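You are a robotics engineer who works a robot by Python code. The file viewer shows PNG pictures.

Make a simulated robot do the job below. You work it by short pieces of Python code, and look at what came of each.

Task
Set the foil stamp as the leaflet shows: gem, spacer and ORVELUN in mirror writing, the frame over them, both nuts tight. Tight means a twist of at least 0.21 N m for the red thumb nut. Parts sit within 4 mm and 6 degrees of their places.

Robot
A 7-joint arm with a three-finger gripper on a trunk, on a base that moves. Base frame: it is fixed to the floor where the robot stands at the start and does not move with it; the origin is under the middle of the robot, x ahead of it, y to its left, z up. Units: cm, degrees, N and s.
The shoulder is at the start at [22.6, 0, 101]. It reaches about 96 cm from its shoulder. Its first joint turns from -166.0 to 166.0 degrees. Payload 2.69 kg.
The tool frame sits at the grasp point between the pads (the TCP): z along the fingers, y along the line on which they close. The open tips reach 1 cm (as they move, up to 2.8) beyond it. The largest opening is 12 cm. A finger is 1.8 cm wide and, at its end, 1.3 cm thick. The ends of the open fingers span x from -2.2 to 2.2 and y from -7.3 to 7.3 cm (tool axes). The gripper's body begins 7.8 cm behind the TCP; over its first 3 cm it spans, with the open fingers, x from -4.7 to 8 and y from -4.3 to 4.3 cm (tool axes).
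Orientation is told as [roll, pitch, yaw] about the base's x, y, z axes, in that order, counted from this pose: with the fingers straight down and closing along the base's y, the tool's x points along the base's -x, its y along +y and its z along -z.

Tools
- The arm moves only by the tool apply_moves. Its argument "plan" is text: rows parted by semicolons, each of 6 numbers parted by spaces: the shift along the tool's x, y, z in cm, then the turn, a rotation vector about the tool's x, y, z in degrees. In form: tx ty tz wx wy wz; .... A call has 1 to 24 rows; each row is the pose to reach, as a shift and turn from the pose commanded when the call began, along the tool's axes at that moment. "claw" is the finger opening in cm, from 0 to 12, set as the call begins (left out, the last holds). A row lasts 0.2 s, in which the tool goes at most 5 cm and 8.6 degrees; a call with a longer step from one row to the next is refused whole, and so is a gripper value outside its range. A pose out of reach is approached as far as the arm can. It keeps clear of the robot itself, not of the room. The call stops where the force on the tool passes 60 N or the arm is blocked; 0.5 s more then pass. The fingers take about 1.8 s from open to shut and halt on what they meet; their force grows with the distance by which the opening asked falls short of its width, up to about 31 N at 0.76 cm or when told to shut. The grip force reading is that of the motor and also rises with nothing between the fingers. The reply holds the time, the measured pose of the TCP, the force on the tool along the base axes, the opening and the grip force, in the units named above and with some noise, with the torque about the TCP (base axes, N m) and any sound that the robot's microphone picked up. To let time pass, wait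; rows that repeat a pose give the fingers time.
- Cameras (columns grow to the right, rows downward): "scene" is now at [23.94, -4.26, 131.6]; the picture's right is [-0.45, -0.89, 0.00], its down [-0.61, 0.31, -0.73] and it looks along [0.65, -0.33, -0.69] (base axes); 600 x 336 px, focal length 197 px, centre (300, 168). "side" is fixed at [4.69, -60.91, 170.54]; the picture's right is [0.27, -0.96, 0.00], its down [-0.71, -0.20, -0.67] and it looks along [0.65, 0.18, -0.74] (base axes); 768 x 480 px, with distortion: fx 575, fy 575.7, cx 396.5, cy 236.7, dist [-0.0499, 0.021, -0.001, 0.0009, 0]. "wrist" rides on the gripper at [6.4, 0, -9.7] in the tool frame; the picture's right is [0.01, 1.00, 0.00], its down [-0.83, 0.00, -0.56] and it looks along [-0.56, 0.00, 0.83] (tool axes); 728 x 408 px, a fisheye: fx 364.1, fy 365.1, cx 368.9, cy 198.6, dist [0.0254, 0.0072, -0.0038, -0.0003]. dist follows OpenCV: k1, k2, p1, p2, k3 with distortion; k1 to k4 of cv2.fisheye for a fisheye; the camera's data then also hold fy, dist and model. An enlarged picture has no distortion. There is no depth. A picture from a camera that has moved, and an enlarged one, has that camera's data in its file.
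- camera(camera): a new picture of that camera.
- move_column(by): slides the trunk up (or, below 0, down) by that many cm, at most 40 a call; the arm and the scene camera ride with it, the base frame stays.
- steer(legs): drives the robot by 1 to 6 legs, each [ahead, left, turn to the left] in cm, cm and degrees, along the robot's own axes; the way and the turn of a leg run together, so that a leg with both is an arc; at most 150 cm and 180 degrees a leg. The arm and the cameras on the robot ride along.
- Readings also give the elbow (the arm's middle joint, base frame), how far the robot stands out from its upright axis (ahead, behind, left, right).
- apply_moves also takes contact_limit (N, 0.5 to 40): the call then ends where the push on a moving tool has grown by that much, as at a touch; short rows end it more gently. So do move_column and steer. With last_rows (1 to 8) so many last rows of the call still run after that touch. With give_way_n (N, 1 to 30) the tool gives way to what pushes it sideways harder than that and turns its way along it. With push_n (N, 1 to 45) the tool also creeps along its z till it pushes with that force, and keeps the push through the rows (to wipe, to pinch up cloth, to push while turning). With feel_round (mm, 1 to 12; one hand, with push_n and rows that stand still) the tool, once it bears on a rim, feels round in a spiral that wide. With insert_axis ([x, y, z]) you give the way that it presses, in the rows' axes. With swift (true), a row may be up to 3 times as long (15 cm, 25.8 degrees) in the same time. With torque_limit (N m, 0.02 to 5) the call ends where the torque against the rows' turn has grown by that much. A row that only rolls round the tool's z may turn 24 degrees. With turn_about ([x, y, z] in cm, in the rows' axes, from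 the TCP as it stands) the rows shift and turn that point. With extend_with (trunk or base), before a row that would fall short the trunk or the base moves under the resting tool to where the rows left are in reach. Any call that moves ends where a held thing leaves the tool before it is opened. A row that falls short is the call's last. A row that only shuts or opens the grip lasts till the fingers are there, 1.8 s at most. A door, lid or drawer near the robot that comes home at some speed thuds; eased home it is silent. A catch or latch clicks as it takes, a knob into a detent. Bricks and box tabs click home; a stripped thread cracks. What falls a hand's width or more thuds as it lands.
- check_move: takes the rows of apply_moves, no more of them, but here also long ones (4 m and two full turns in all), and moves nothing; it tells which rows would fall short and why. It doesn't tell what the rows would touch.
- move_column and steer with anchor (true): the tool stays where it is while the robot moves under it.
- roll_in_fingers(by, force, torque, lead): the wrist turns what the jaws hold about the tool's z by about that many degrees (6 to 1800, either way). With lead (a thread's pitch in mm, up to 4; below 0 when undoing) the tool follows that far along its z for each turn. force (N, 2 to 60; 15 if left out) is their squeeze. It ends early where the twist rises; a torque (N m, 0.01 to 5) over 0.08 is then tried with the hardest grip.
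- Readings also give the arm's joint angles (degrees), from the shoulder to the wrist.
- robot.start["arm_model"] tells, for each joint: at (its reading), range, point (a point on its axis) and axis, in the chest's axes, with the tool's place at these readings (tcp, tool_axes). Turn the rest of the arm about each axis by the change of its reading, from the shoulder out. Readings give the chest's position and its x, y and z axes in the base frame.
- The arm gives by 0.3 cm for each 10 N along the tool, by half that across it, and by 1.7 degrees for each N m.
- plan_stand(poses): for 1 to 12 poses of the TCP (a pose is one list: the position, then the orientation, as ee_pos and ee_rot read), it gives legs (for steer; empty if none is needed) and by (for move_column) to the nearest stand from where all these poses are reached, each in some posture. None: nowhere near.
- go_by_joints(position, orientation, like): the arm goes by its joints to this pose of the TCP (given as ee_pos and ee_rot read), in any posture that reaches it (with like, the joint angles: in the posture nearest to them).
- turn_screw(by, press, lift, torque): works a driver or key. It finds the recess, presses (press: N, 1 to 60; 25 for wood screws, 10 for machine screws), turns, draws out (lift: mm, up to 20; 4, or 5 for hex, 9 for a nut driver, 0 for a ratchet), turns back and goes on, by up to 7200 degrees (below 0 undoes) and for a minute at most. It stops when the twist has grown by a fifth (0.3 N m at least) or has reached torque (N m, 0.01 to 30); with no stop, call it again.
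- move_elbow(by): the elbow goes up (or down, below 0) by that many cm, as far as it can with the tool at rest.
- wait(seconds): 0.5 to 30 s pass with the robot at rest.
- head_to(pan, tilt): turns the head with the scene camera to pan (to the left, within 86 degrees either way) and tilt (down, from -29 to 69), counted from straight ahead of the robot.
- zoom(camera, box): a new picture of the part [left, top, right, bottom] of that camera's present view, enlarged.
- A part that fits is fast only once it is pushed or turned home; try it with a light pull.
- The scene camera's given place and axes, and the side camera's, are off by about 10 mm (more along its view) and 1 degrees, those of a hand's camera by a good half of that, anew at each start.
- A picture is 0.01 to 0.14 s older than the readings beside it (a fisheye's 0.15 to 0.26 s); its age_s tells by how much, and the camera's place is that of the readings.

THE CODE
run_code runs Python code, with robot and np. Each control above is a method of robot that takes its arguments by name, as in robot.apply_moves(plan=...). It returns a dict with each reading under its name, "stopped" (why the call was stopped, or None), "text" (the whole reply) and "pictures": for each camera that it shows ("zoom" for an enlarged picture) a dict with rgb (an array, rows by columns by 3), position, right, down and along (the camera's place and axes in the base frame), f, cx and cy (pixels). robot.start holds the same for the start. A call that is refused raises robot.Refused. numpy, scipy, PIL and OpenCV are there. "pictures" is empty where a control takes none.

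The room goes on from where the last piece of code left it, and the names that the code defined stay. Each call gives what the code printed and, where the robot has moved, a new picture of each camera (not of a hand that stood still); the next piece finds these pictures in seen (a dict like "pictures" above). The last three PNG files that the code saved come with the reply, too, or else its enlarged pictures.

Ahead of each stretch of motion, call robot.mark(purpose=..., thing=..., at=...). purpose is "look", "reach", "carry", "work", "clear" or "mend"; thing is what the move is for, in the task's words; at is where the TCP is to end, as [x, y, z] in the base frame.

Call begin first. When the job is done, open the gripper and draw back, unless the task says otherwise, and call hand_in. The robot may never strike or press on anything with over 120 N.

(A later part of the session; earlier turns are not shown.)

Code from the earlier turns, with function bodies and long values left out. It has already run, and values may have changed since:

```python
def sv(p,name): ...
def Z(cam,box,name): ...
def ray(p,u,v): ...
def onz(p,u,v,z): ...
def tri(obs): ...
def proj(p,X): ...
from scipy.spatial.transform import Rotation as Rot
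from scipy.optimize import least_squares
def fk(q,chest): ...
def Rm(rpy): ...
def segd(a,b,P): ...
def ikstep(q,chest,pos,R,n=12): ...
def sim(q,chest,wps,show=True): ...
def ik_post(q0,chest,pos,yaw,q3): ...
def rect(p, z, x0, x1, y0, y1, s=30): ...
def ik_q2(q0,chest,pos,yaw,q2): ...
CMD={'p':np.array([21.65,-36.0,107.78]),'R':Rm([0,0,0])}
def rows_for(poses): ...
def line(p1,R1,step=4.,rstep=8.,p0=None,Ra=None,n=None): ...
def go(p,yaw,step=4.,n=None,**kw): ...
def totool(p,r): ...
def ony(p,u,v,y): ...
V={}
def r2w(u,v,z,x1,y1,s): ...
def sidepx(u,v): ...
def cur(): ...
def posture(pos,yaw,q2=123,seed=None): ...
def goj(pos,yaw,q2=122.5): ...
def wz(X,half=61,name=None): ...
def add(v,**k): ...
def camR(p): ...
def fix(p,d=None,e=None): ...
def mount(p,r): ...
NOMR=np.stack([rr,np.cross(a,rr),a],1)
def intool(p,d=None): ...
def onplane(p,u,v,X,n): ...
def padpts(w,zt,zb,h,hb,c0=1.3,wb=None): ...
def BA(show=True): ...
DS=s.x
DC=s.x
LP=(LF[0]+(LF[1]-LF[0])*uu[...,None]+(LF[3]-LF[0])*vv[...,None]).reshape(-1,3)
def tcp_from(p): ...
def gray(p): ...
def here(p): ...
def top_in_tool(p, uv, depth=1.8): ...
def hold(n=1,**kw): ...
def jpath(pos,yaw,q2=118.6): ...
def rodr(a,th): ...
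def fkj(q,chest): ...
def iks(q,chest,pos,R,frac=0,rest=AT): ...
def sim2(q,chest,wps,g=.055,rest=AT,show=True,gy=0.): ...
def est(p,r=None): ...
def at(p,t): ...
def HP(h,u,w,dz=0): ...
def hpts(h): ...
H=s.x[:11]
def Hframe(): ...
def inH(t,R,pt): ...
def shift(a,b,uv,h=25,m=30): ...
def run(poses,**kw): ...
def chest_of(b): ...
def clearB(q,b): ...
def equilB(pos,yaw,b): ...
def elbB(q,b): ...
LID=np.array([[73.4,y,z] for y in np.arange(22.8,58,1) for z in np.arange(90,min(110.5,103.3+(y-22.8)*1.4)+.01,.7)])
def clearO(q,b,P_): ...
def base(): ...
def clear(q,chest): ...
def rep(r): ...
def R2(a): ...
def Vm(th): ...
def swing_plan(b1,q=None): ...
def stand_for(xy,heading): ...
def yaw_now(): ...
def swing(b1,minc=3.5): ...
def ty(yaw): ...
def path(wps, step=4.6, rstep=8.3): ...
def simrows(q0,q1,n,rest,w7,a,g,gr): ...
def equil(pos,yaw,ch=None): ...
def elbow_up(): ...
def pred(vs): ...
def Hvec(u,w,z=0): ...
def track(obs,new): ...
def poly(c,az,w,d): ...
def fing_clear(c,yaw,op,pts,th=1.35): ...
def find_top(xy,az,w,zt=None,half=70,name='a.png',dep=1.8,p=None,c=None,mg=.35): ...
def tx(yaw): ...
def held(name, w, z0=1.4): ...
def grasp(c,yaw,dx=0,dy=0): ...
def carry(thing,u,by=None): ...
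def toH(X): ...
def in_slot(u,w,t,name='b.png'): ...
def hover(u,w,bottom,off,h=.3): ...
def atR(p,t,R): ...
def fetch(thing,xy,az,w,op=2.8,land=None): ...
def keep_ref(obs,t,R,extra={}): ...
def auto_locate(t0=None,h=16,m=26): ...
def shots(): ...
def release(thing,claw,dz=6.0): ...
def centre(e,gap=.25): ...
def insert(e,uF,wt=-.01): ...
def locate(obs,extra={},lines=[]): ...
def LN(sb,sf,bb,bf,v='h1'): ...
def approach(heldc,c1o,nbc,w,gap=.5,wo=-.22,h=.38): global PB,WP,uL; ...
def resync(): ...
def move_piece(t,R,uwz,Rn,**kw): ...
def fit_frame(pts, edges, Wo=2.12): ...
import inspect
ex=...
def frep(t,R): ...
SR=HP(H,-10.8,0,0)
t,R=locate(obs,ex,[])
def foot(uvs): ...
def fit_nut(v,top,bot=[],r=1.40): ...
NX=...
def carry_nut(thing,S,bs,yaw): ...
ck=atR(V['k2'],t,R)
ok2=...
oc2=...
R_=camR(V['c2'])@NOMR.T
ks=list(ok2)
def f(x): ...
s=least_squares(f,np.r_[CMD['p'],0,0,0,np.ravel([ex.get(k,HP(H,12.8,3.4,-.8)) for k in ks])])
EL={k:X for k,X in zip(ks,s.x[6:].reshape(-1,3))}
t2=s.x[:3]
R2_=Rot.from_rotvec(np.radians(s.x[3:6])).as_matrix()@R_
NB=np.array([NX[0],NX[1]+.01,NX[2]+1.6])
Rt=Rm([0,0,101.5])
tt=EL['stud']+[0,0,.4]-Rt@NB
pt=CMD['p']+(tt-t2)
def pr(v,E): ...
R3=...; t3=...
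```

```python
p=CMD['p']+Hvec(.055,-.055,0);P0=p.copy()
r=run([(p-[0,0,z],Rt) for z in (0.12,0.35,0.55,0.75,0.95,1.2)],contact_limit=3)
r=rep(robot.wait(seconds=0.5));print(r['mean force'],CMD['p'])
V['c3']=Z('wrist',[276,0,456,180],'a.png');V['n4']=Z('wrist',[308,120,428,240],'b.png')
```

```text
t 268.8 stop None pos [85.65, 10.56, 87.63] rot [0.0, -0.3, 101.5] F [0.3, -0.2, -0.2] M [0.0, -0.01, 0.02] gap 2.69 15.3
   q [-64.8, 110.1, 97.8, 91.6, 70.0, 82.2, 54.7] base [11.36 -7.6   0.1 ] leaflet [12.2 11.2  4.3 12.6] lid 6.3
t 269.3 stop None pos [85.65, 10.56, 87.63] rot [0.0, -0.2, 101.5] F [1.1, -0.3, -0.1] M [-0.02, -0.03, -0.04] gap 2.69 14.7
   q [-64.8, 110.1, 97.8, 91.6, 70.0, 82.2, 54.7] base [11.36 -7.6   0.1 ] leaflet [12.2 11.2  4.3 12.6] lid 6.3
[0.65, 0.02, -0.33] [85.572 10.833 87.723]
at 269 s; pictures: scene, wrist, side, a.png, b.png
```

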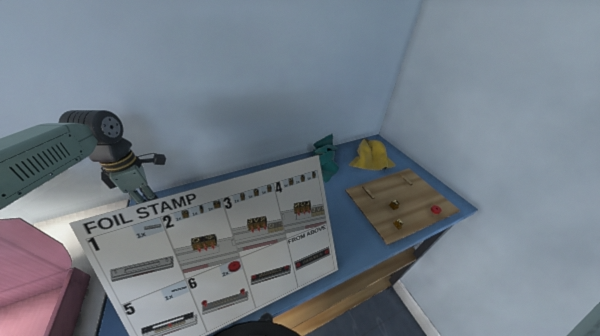

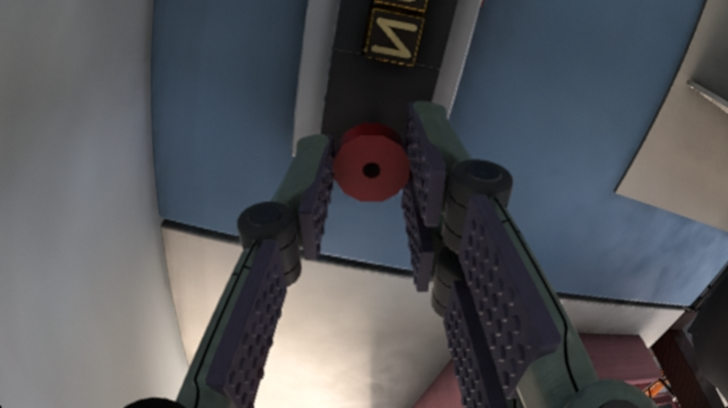

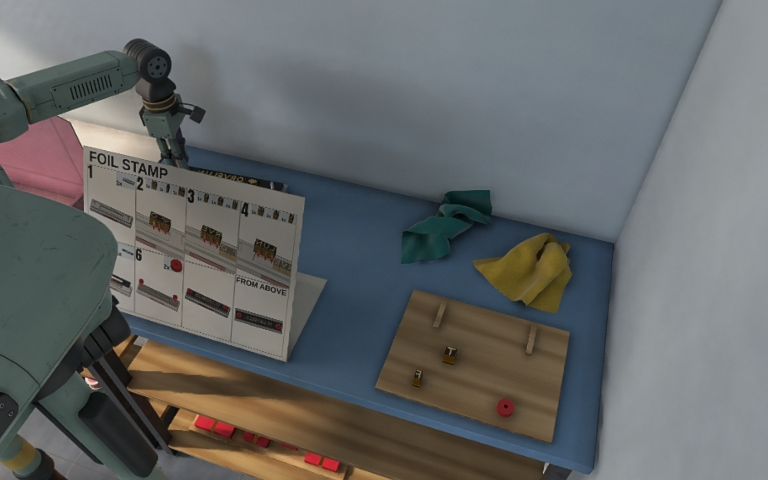

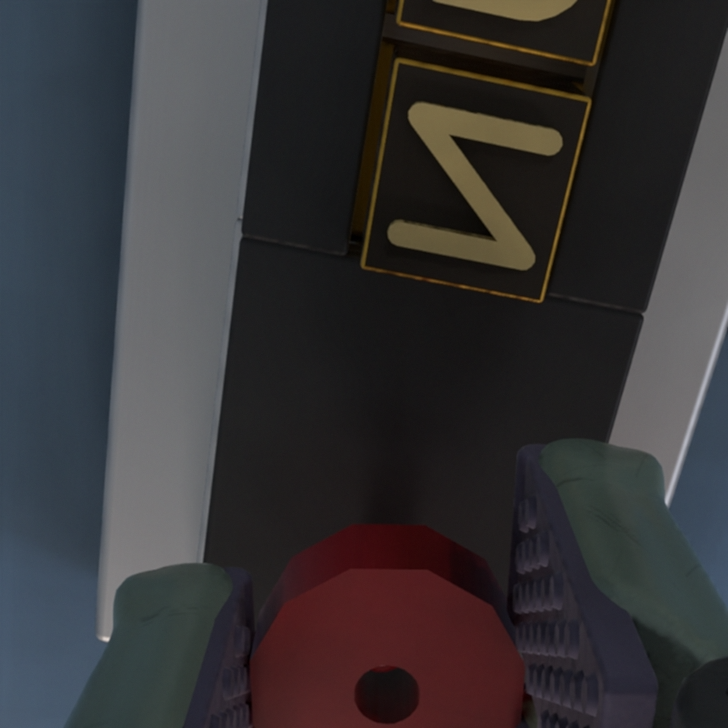

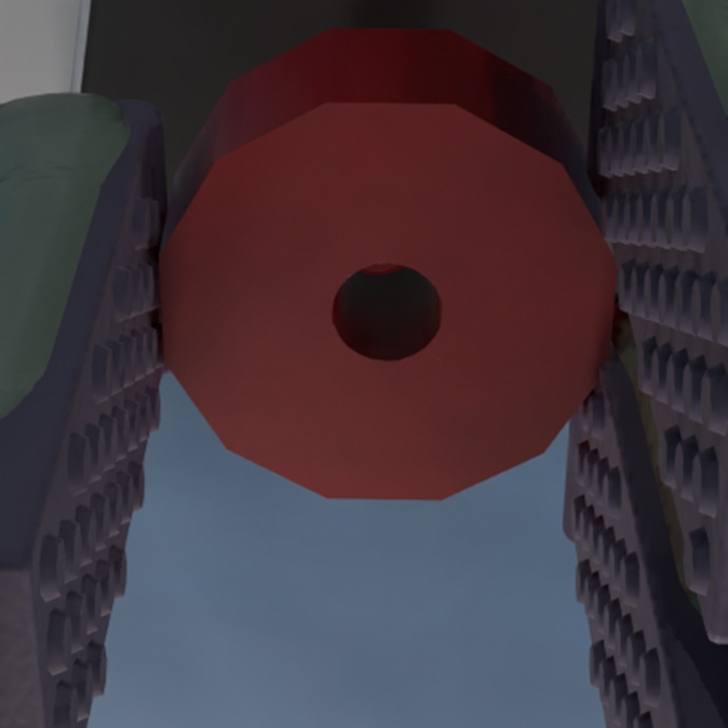

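```python
t3,R3=locate(dict(c3=dict(fjb=(241,236),fjf=(645,314),n1=(361,267),n2=(543,302),m2=(591,97),m1=(395,58),u1=(397,23),u2=(596,64),fwb=(347,256),pb=(97,640))),EL)
d=inH(t3,R3,NB)-toH(EL['stud']);print('nut-stud',d)
assert np.abs(d[:2]).max()<.13
p=CMD['p']+Hvec(-d[0]*.7,-d[1]*.7,0)
r=run([(p-[0,0,z],Rt) for z in (0.15,0.35,0.55,0.75,0.95)],contact_limit=3)
r=rep(robot.wait(seconds=0.5));print(r['mean force'],CMD['p'])
V['c3']=Z('wrist',[276,0,456,180],'a.png');V['n4']=Z('wrist',[308,120,428,240],'b.png')
```

```text
TCP-cmd [ 0.1   -0.236 -0.028] rot [ 0.015  0.002 -0.073] res [1.7 0.9 1.3 1.4 1.  0.9 1.3 1.1 0.9 0.4] []
nut-stud [ 0.023 -0.09  -0.776]
t 270.8 stop stopped in row 5: the force on the tool changed by as much as was asked; the commanded pose now lies on the row's line, as far along as the tool got pos [85.86, 10.58, 87.13] rot [0.1, -0.3, 101.6] F [0.1, 0.3, 0.8] M [0.02, 0.04, 0.03] gap 2.69 15.0
   q [-64.6, 109.7, 98.3, 91.6, 70.4, 81.8, 54.6] base [11.36 -7.6   0.1 ] leaflet [12.  11.   4.1 12.7] lid 6.1
t 271.3 stop None pos [85.86, 10.58, 87.13] rot [0.1, -0.3, 101.6] F [2.0, 2.1, -0.3] M [0.03, 0.05, -0.02] gap 2.69 15.0
   q [-64.6, 109.7, 98.3, 91.6, 70.5, 81.9, 54.5] base [11.37 -7.59  0.1 ] leaflet [12.  11.   4.1 12.7] lid 6.0
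[0.91, 0.87, -0.04] [85.636 10.819 86.973]
at 271 s; pictures: scene, wrist, side, a.png, b.png
```

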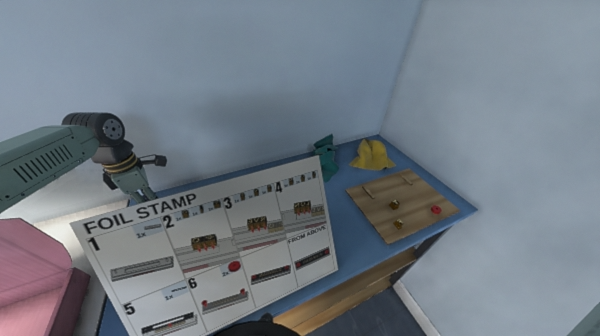

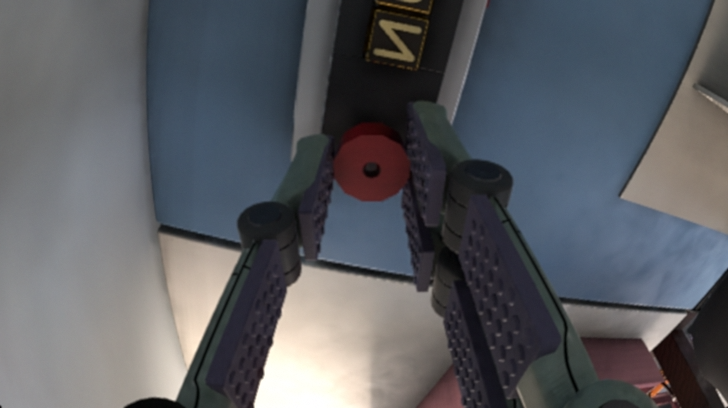

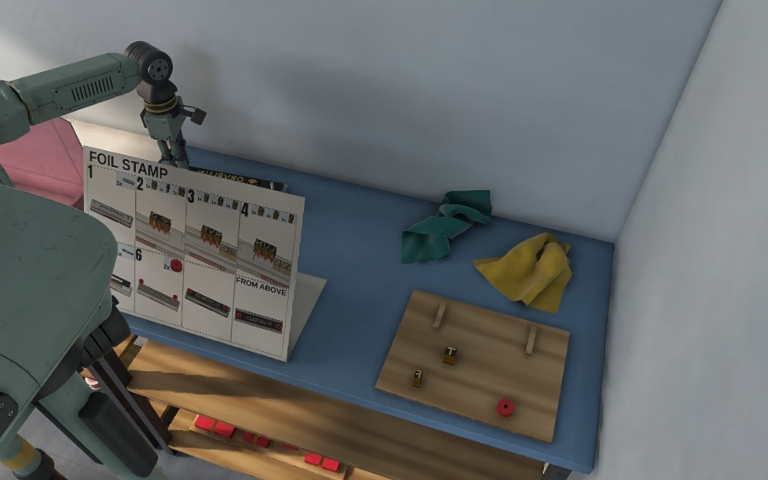

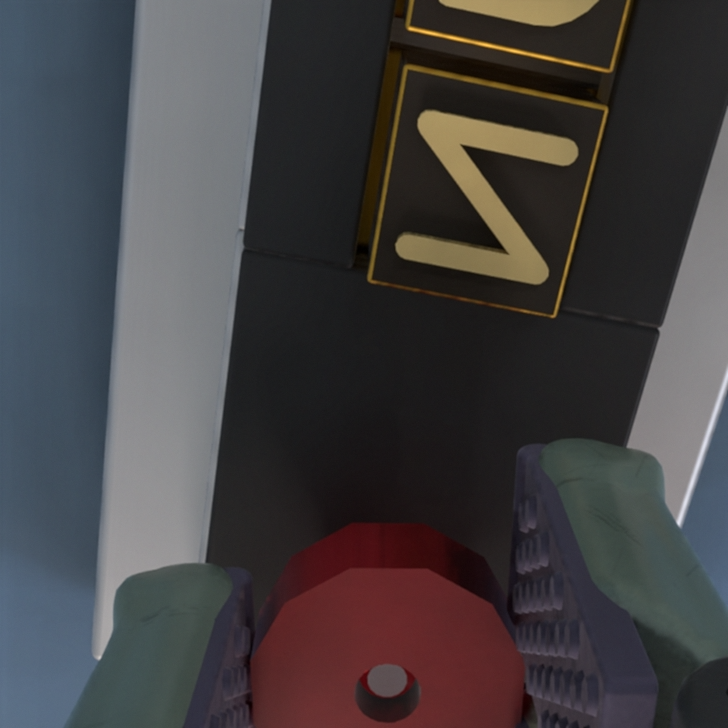

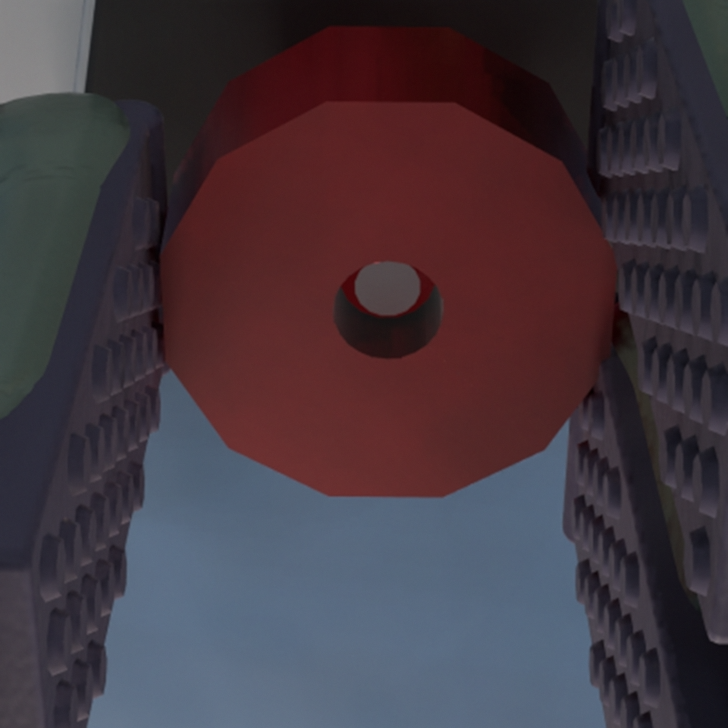

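```python
t3,R3=locate(dict(c3=dict(fjb=(243,248),fjf=(660,328),n1=(367,280),n2=(556,317),m2=(608,107),m1=(403,65),u1=(405,28),u2=(613,72),fwb=(353,268))),EL)
d=inH(t3,R3,NB)-toH(EL['stud']);print('nut-stud',d)
robot.mark(purpose='work',thing='first red thumb nut',at=[85.8,10.6,86.8])
r=robot.roll_in_fingers(by=360,lead=1.0,force=15);print(r['text']);rep(r)
V['c3']=Z('wrist',[220,0,520,300],'a.png');V['n4']=Z('wrist',[308,120,428,240],'b.png')
```

```text
TCP-cmd [ 0.1   -0.229  0.21 ] rot [ 0.063 -0.006 -0.008] res [1.5 1.5 0.9 1.6 0.8 1.3 1.3 1.1 1.3] []
nut-stud [ 0.022 -0.028 -1.289]
t: 288.3
ee_pos: [85.76, 10.78, 87.2]
ee_rot: [0.1, 0.3, 101.2]
contact_force: [-1.3, 1.3, 0.6]
mean force: [0.36, -0.07, -0.13]
moment: [-0.01, -0.03, 0.0]
finger_gap: 4.05
finger_force: 0.0
joint angles: [-65.2, 105.9, 94.6, 91.3, 73.8, 85.2, 54.2]
elbow: [51.44, 22.89, 112.56]
trunk travel left (down, up): [-60.9, 0.5]
robot x, y, heading: [11.36, -7.6, 0.1]
stands out: [79.2, 30.6, 37.3, 30.6]
chest position: [23.95, -7.4, 103.02]
chest axes: [[1.0, 0.0049, 0.0], [-0.0049, 1.0, 0.0], [0.0, 0.0, 1.0]]
head pan, tilt: [-27.1, 43.2]
fingers rolled: 360.0
strokes: 4
t 288.3 stop None pos [85.76, 10.78, 87.2] rot [0.1, 0.3, 101.2] F [-1.3, 1.3, 0.6] M [-0.01, -0.03, 0.0] gap 4.05 0.0
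   q [-65.2, 105.9, 94.6, 91.3, 73.8, 85.2, 54.2] base [11.36 -7.6   0.1 ] leaflet [11.4 10.6  3.7 12.7] lid 5.0
at 288 s; pictures: scene, wrist, side, a.png, b.png
```

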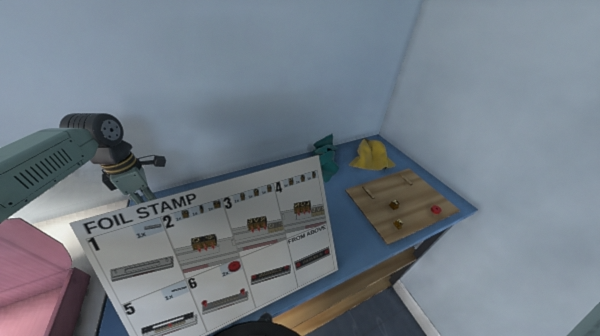

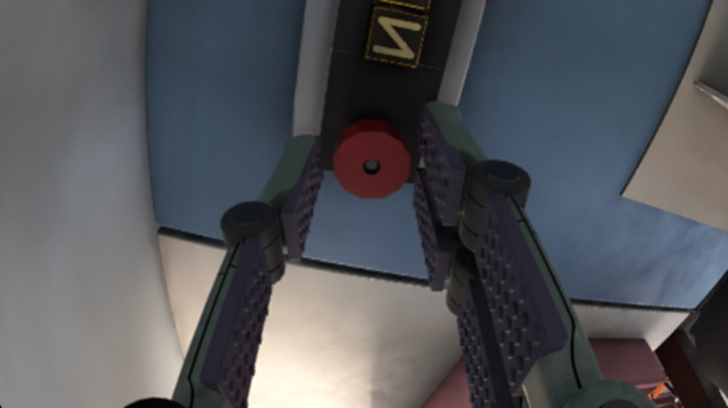

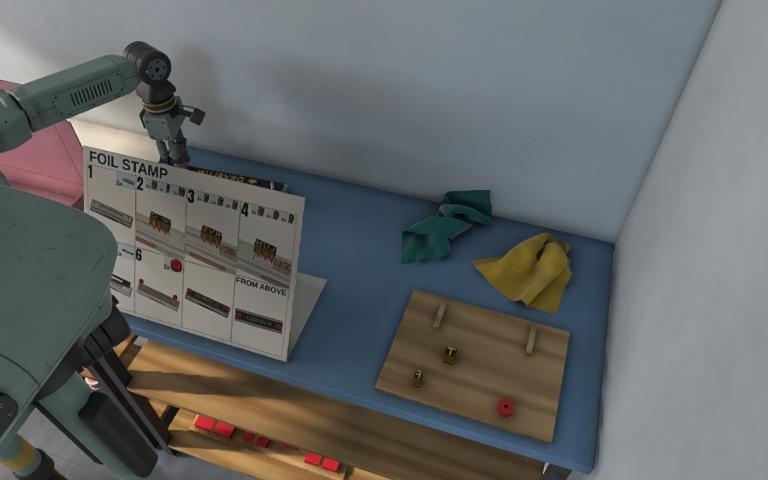

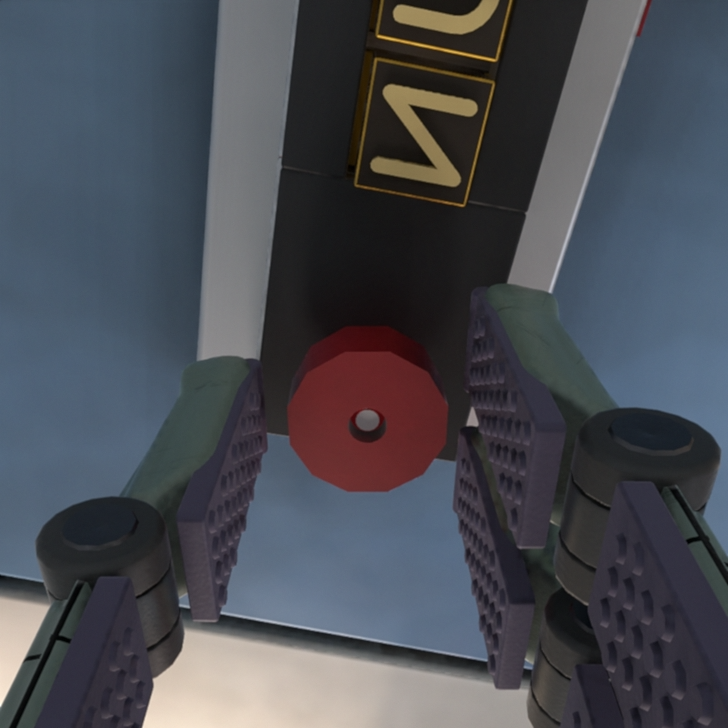

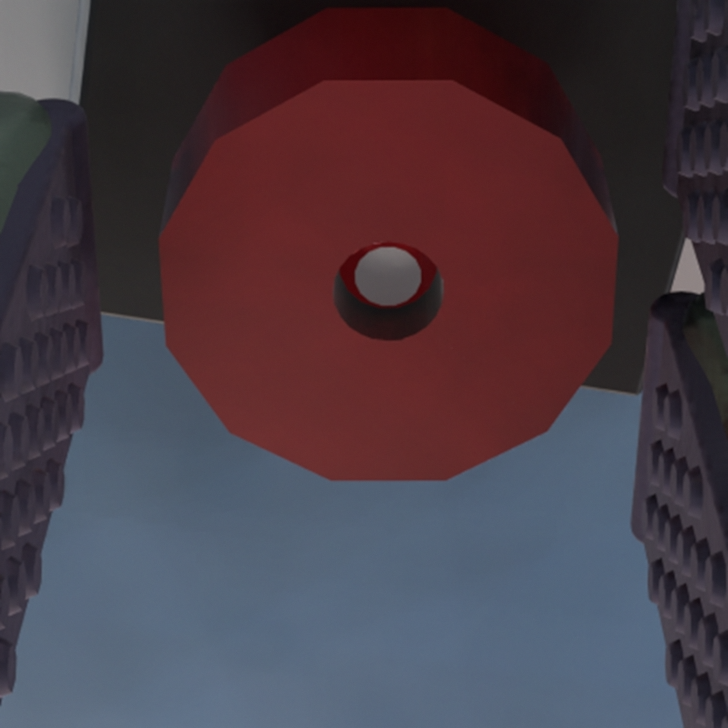

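```python
resync()
t3,R3=locate(dict(c3=dict(fjb=(281,166),fjf=(527,212),n1=(355,185),n2=(465,206),m2=(495,82),m1=(374,58),u1=(376,36),u2=(498,61))),EL)
N2=fit_nut('n4',[(325,80),(454,81),(562,139),(618,238),(611,344),(548,431),(447,481),(333,480),(231,432),(166,345),(160,239),(216,139)],[(328,8),(446,8)])
print(t3,'nut top',inH(t3,R3,N2[:3]))
Z('side',[150,140,214,190],'c.png');
```

```text
TCP-cmd [ 0.019 -0.077 -0.01 ] rot [ 0.032 -0.001 -0.011] res [1.9 1.6 0.6 0.9 0.7 1.5 0.6 0.8] []
nut [ 0.091  0.077  1.658  0.113 -0.331 14.28   1.113] rms 0.67
[85.719 10.717 87.123] nut top [10.705  0.014  2.695]
at 288 s; pictures: c.png
```

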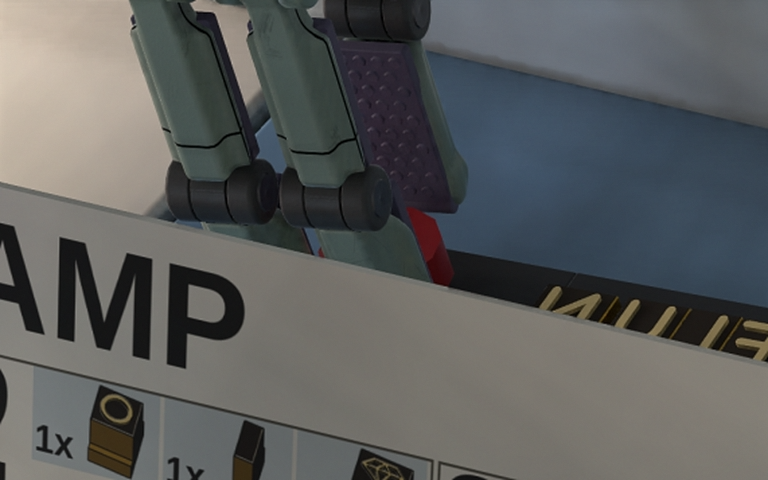

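```python
r=robot.roll_in_fingers(by=1260,lead=1.0,force=15,torque=0.32);print(r['text']);rep(r)
V['c3']=Z('wrist',[220,0,520,300],'a.png');V['n4']=Z('wrist',[308,110,428,230],'b.png');Z('side',[160,130,310,220],'c.png');
```

```text
t: 342.3
ee_pos: [85.67, 10.84, 86.55]
ee_rot: [-0.1, 0.7, 166.3]
contact_force: [-0.6, 0.5, -0.6]
mean force: [0.5, 0.19, 0.2]
moment: [0.02, -0.02, -0.02]
finger_gap: 3.93
finger_force: 0.1
joint angles: [-65.7, 106.3, 95.5, 92.4, 74.0, 83.4, -11.3]
elbow: [51.29, 22.9, 112.84]
trunk travel left (down, up): [-60.8, 0.5]
robot x, y, heading: [11.36, -7.6, 0.1]
stands out: [82.9, 30.6, 37.4, 30.6]
chest position: [23.95, -7.4, 103.02]
chest axes: [[1.0, 0.0048, 0.0], [-0.0048, 1.0, 0.0], [0.0, 0.0, 1.0]]
head pan, tilt: [-27.1, 43.2]
fingers rolled: 1128.0
strokes: 10
stopped: the twist at the wrist rose to the torque asked for
t 342.3 stop the twist at the wrist rose to the torque asked for pos [85.67, 10.84, 86.55] rot [-0.1, 0.7, 166.3] F [-0.6, 0.5, -0.6] M [0.02, -0.02, -0.02] gap 3.93 0.1
   q [-65.7, 106.3, 95.5, 92.4, 74.0, 83.4, -11.3] base [11.36 -7.6   0.1 ] leaflet [11.7 11.   3.5 12.4] lid 5.0
at 342 s; pictures: scene, wrist, side, a.png, b.png, c.png
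```

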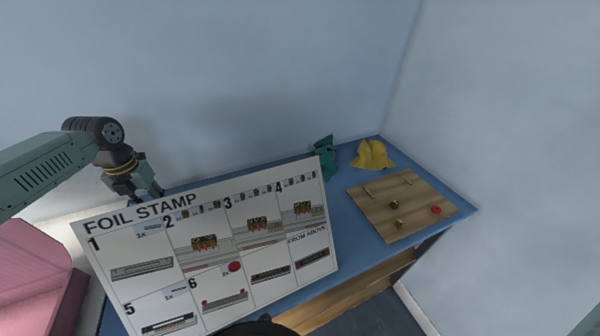

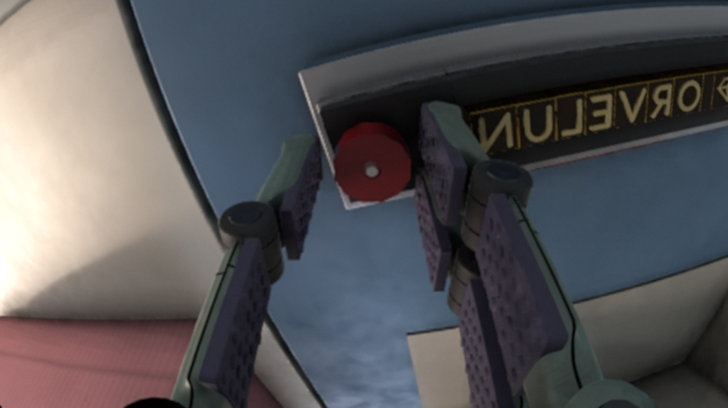

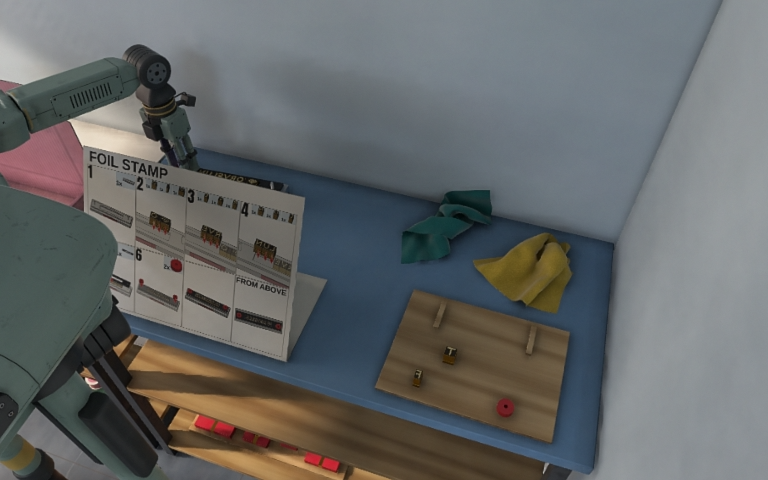

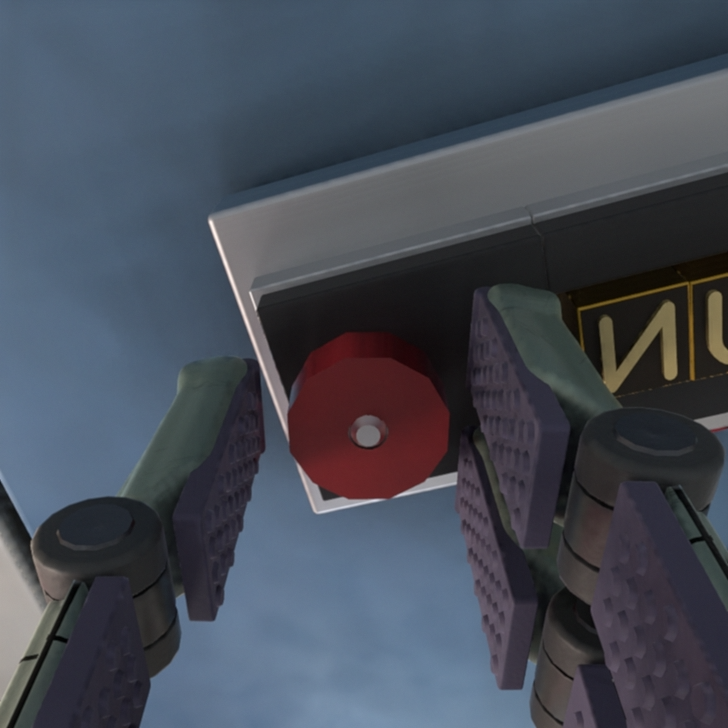

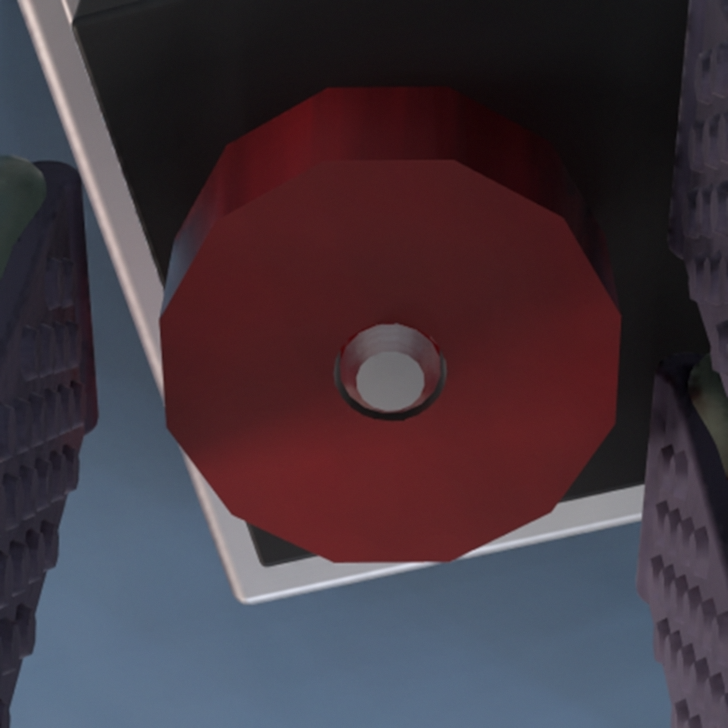

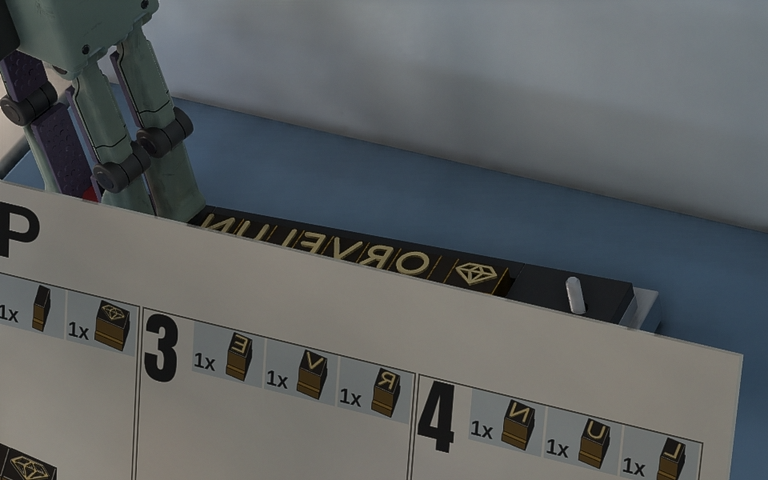

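```python
resync()
V['d1']=Z('wrist',[440,60,590,210],'a.png');V['d2']=Z('wrist',[560,20,728,188],'b.png');V['d3']=Z('wrist',[280,40,480,240],'c.png')
```

```text
at 342 s; pictures: a.png, b.png, c.png
```

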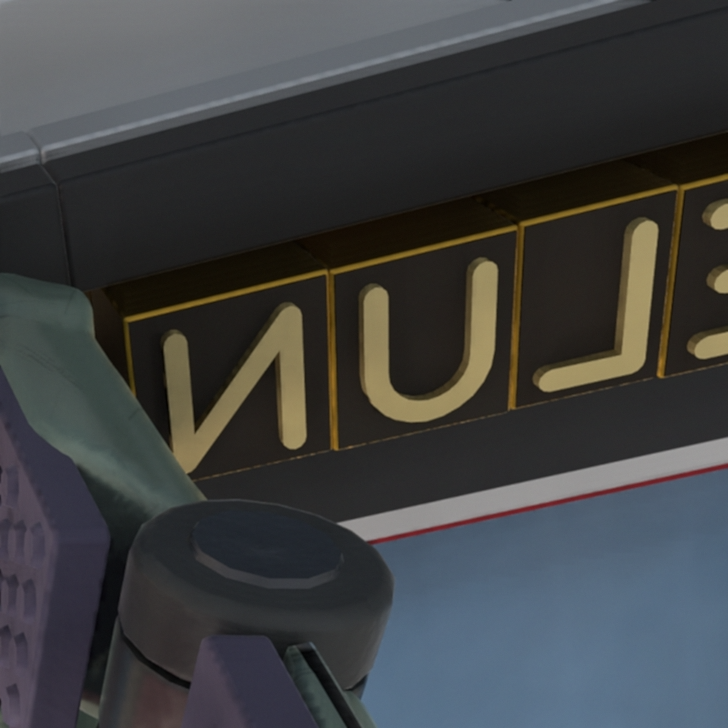

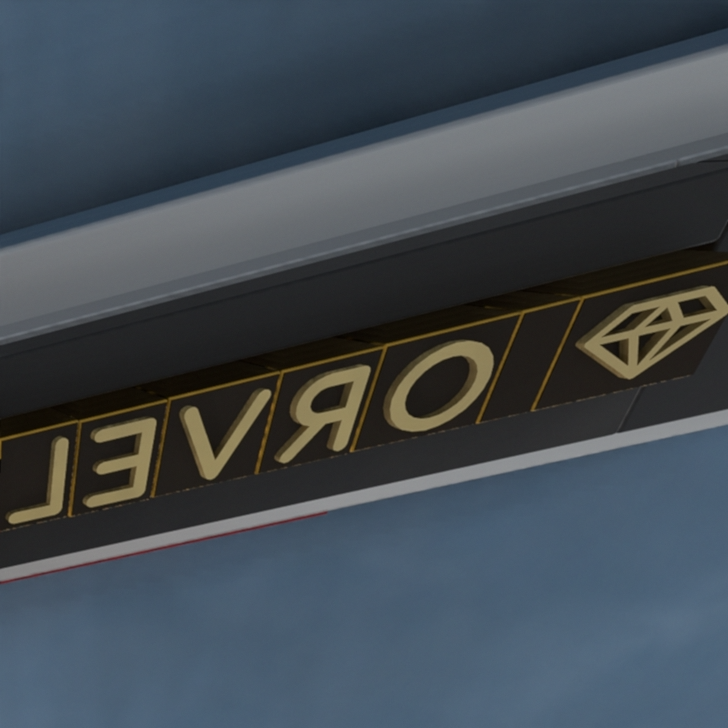

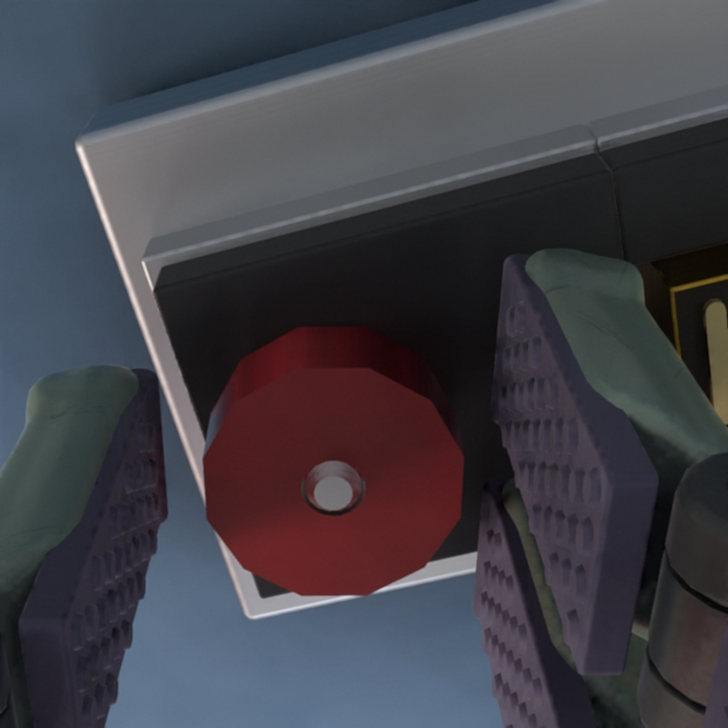

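```python
E2=dict(ex);E2.update(EL)
t4,R4=locate(dict(d1=dict(l1=(519,225),l2=(511,410),e1=(680,186),e2=(661,377),u1=(331,270),u2=(336,448)),d3=dict(pb=(77,144),stud=(333,493))),E2)
c4=atR(V['d1'],t4,R4);print('N left',toH(onz(c4,124,318,H[2]+1.57)),'block joint',toH(onz(c4,40,151,H[2])),'frame joint',toH(onz(c4,58,183,H[2]+.8)))
c5=atR(V['d3'],t4,R4);print('block corner',toH(onz(c5,143,261,H[2])),'frame corner',[toH(onz(c5,155,292,H[2]+z)) for z in(.75,.85)])
print(t4,Rot.from_matrix(R4@Rm([0,0,166.3]).T).as_rotvec()*57.3)
N2=fit_nut('n4',[(327,159),(456,161),(565,220),(621,318),(616,424),(553,512),(451,561),(336,561),(233,513),(167,426),(161,319),(218,220)],[(328,87),(447,88)]);print(inH(t4,R4,N2[:3]))
Z('side',[230,303,290,340],'a.png');Z('side',[130,272,190,315],'b.png');Z('side',[236,222,306,278],'c.png');
```

```text
drop u2 TCP-cmd [ 0.044 -0.129  0.001] rot [ 0.057 -0.093 -0.283] res [1.6 1.7 1.3 1.4 2.9 2.2 1.4] []
N left [6.914 0.958 1.57 ] block joint [7.208 2.15  0.   ] frame joint [7.207 2.054 0.8  ]
block corner [12.382  2.169  0.   ] frame corner [array([12.195,  2.018,  0.75 ]), array([12.172,  2.049,  0.85 ])]
[85.591 10.713 86.578] [-0.072 -0.679 -0.215]
nut [ 0.057  0.09   1.483  0.166 -0.512 14.105  1.103] rms 1.07
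[10.711 -0.003  2.325]
at 342 s; pictures: a.png, b.png, c.png
```

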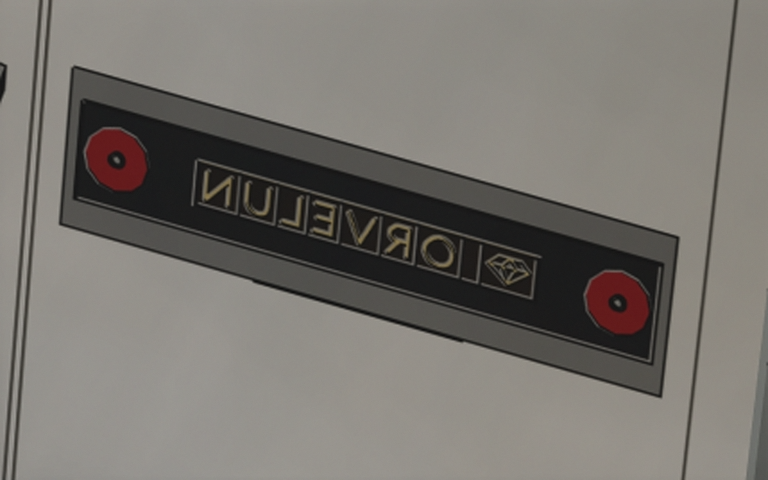

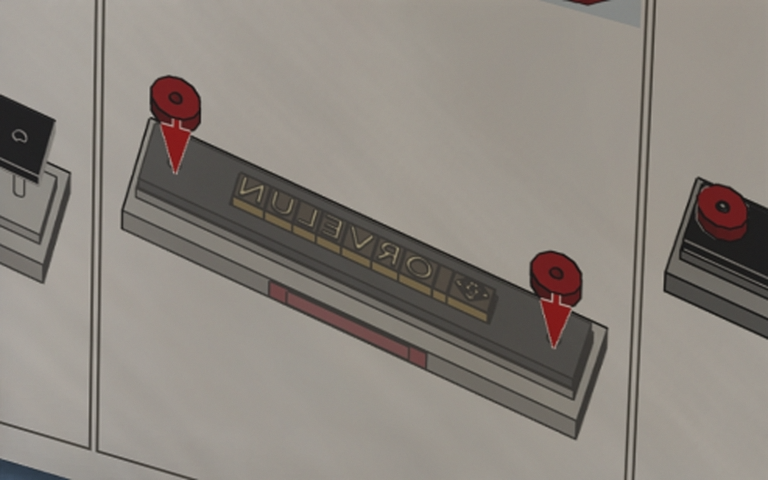

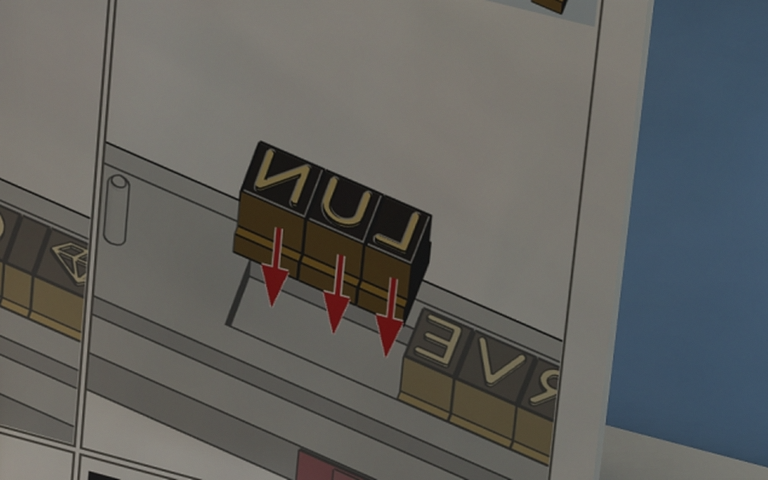

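```python
V['l1']=Z('side',[0,70,160,200],'a.png');V['l2']=Z('scene',[0,190,140,336],'b.png');V['l3']=Z('side',[0,0,240,150],'c.png')
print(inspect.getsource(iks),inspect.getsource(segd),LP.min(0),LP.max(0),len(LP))
```

```text
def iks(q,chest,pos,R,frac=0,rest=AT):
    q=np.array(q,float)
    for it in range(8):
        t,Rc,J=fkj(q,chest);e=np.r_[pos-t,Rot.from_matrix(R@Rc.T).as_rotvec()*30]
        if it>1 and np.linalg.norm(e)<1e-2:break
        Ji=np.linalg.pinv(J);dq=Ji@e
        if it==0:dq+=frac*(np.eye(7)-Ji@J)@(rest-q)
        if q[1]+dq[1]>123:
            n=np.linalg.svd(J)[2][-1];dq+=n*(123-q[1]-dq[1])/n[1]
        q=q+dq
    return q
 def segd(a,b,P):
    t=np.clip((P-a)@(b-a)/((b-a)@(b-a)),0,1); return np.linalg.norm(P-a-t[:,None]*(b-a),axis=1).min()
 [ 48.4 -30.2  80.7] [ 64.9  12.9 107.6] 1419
at 342 s; pictures: a.png, b.png, c.png
```

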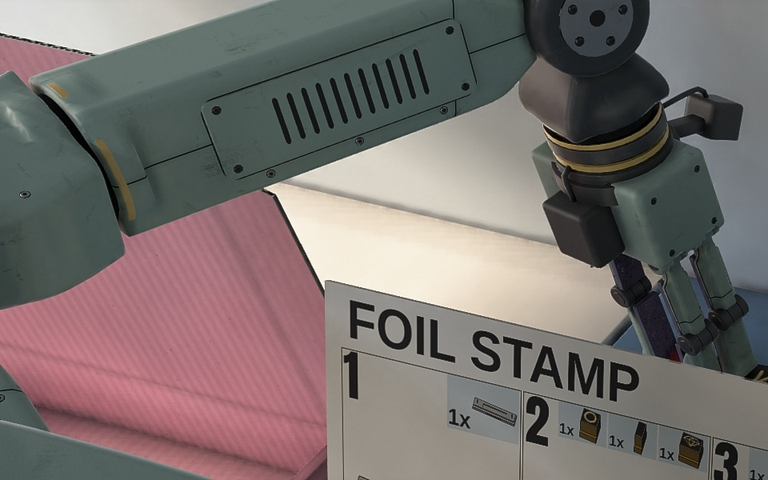

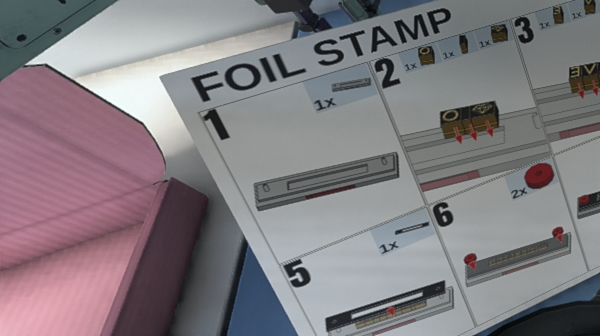

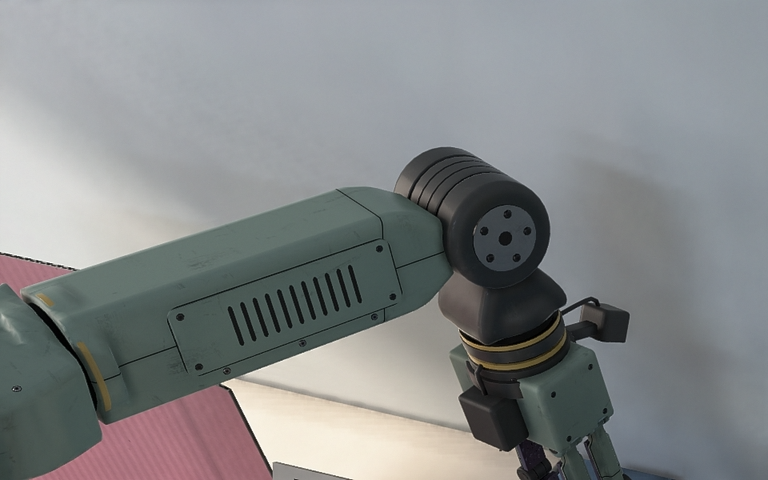

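```python
sc=fix(robot.camera(camera='scene')['pictures']['scene'],DC);sd=fix(robot.camera(camera='side')['pictures']['side'],DS)
l1=fix(V['l1'],DS);l2=fix(V['l2'],DC)
A_=tri([(l1,275,193),(l2,143,123)]);B_=tri([(sd,47,109),(l2,48,67)]);C_=tri([(sd,28,85),(sc,20,218)])
print(A_,B_,C_)
def q_at(pos,yaw,b,q2):
    c,Rz=chest_of(b);q=equilB(pos,yaw,b);P=Rz.T@(np.array(pos)-c);Rr=Rm([0,0,yaw-b[2]])
    for i in range(12):
        J=fkj(q,np.zeros(3))[2];n=np.linalg.svd(J)[2][-1];q=iks(q+n*np.clip(q2-q[1],-3,3)/n[1],np.zeros(3),P,Rr)
    return q
print(q_at([85.67,10.84,86.55],166.3,base(),106.3).round(1))
for hd in(0,-7,-15):
  for bx in(10,12,13.5):
    print('hd',hd,'x',bx)
    for q2 in(98,104):
        row=[]
        for by in range(4,33,4):
            b=np.array([bx,by,hd],float);q=q_at([*SR[:2],86.7],150,b,q2);row.append('%4.1f/%4.1f'%(clearB(q,b).min(),clearO(q,b,LID).min()))
        print('    ',q2,'  '.join(row))
print(list(range(4,33,4)))
```

```text
(array([ 58.483,   7.62 , 114.279]), [2.74, 2.74]) (array([ 62.925,  13.929, 113.846]), [1.39, 1.39]) (array([ 53.136,   4.002, 124.166]), [3.2, 3.2])
[-65.1 106.3  96.3  91.2  73.7  83.6 -10.5]
hd 0 x 10
     98 -0.6/ 3.5   0.4/ 2.1   1.2/ 1.1   1.7/ 0.4   2.0/ 0.1   1.8/ 0.3   1.1/ 1.0  -0.2/ 2.6
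     104  0.3/ 5.4   1.0/ 4.0   1.7/ 3.0   2.2/ 2.3   2.3/ 2.0   2.1/ 2.2   1.4/ 2.9   0.2/ 4.5
hd 0 x 12
     98  0.2/ 1.8   0.9/ 0.4   1.8/-0.8   2.7/-1.5   3.6/-1.9   3.7/-1.9   3.2/-1.3   2.1/-0.1
     104  1.1/ 3.8   1.6/ 2.3   2.3/ 1.3   3.1/ 0.6   3.8/ 0.2   3.9/ 0.2   3.4/ 0.7   2.2/ 1.8
hd 0 x 13.5
     98  0.1/ 0.6   0.9/-0.9   1.9/-2.0   3.0/-2.7   4.0/-3.1   4.8/-3.1   4.7/-2.8   3.7/-1.9
     104  1.0/ 2.6   1.6/ 1.2   2.4/ 0.2   3.3/-0.5   4.2/-0.9   4.9/-1.0   4.8/-0.7   3.8/ 0.1
hd -7 x 10
     98 -1.4/ 4.8  -0.4/ 3.2   0.5/ 1.9   1.2/ 1.0   1.7/ 0.4   1.8/ 0.3   1.5/ 0.6   0.6/ 1.6
     104 -0.2/ 6.6   0.4/ 5.1   1.2/ 3.8   1.8/ 2.9   2.1/ 2.3   2.2/ 2.2   1.8/ 2.5   1.0/ 3.5
hd -7 x 12
     98 -0.4/ 3.1   0.4/ 1.5   1.2/ 0.1   2.1/-0.9   3.0/-1.5   3.6/-1.8   3.4/-1.6   2.7/-0.9
     104  0.5/ 5.1   1.2/ 3.4   1.8/ 2.1   2.5/ 1.2   3.3/ 0.6   3.9/ 0.3   3.6/ 0.5   2.9/ 1.1
hd -7 x 13.5
     98 -0.3/ 2.0   0.3/ 0.2   1.2/-1.2   2.2/-2.2   3.3/-2.8   4.3/-3.0   4.9/-3.0   4.3/-2.5
     104  0.7/ 3.9   1.2/ 2.2   1.8/ 1.0   2.7/ 0.0   3.6/-0.6   4.4/-0.9   5.0/-0.8   4.4/-0.4
hd -15 x 10
     98 -2.1/ 6.7  -1.4/ 4.9  -0.6/ 3.4   0.3/ 2.2   0.9/ 1.4   1.2/ 1.0   1.2/ 1.0   0.8/ 1.5
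     104 -0.6/ 8.5  -0.3/ 6.7   0.3/ 5.3   1.0/ 4.1   1.4/ 3.3   1.7/ 2.8   1.6/ 2.8   1.1/ 3.4
hd -15 x 12
     98 -1.5/ 5.1  -0.4/ 3.2   0.5/ 1.6   1.3/ 0.4   2.2/-0.5   3.0/-1.1   3.1/-1.2   2.7/-0.8
     104 -0.3/ 7.0   0.5/ 5.1   1.4/ 3.6   1.9/ 2.4   2.6/ 1.5   3.3/ 1.0   3.3/ 0.9   2.9/ 1.1
hd -15 x 13.5
     98 -0.9/ 3.9  -0.1/ 2.0   0.6/ 0.4   1.4/-0.9   2.4/-1.8   3.4/-2.4   4.2/-2.6   4.2/-2.4
     104  0.2/ 5.9   0.9/ 3.9   1.3/ 2.4   2.0/ 1.2   2.8/ 0.3   3.7/-0.2   4.4/-0.4   4.3/-0.2
[4, 8, 12, 16, 20, 24, 28, 32]
at 342 s; pictures: none, as the robot has not moved
```

```python
from PIL import Image, ImageDraw
def epi(cam,name,src,zs=range(84,118,2),sc_=1):
    im=Image.fromarray(np.array(cam['rgb']).astype('uint8'));im=im.resize((im.width*sc_,im.height*sc_));D=ImageDraw.Draw(im)
    for (c,u,v),col in zip(src,('red','blue','green','yellow')):
        for z in zs:
            x,y=proj(cam,onz(c,u,v,z))[0]*sc_;D.ellipse([x-2,y-2,x+2,y+2],fill=col)
            if z%4==0:D.text((x+3,y+2),str(z),fill=col)
    im.save(name)
src=[(l1,275,193),(sd,47,109),(sd,28,85)]
epi(l2,'a.png',src,sc_=2)
st=fix(robot.start['pictures']['scene'],DC);epi(st,'b.png',src,sc_=2)
Image.fromarray(np.array(robot.start['pictures']['side']['rgb']).astype('uint8')[50:330,0:300]).resize((900,840)).save('c.png')
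```

```text
at 342 s; pictures: a.png, b.png, c.png
```

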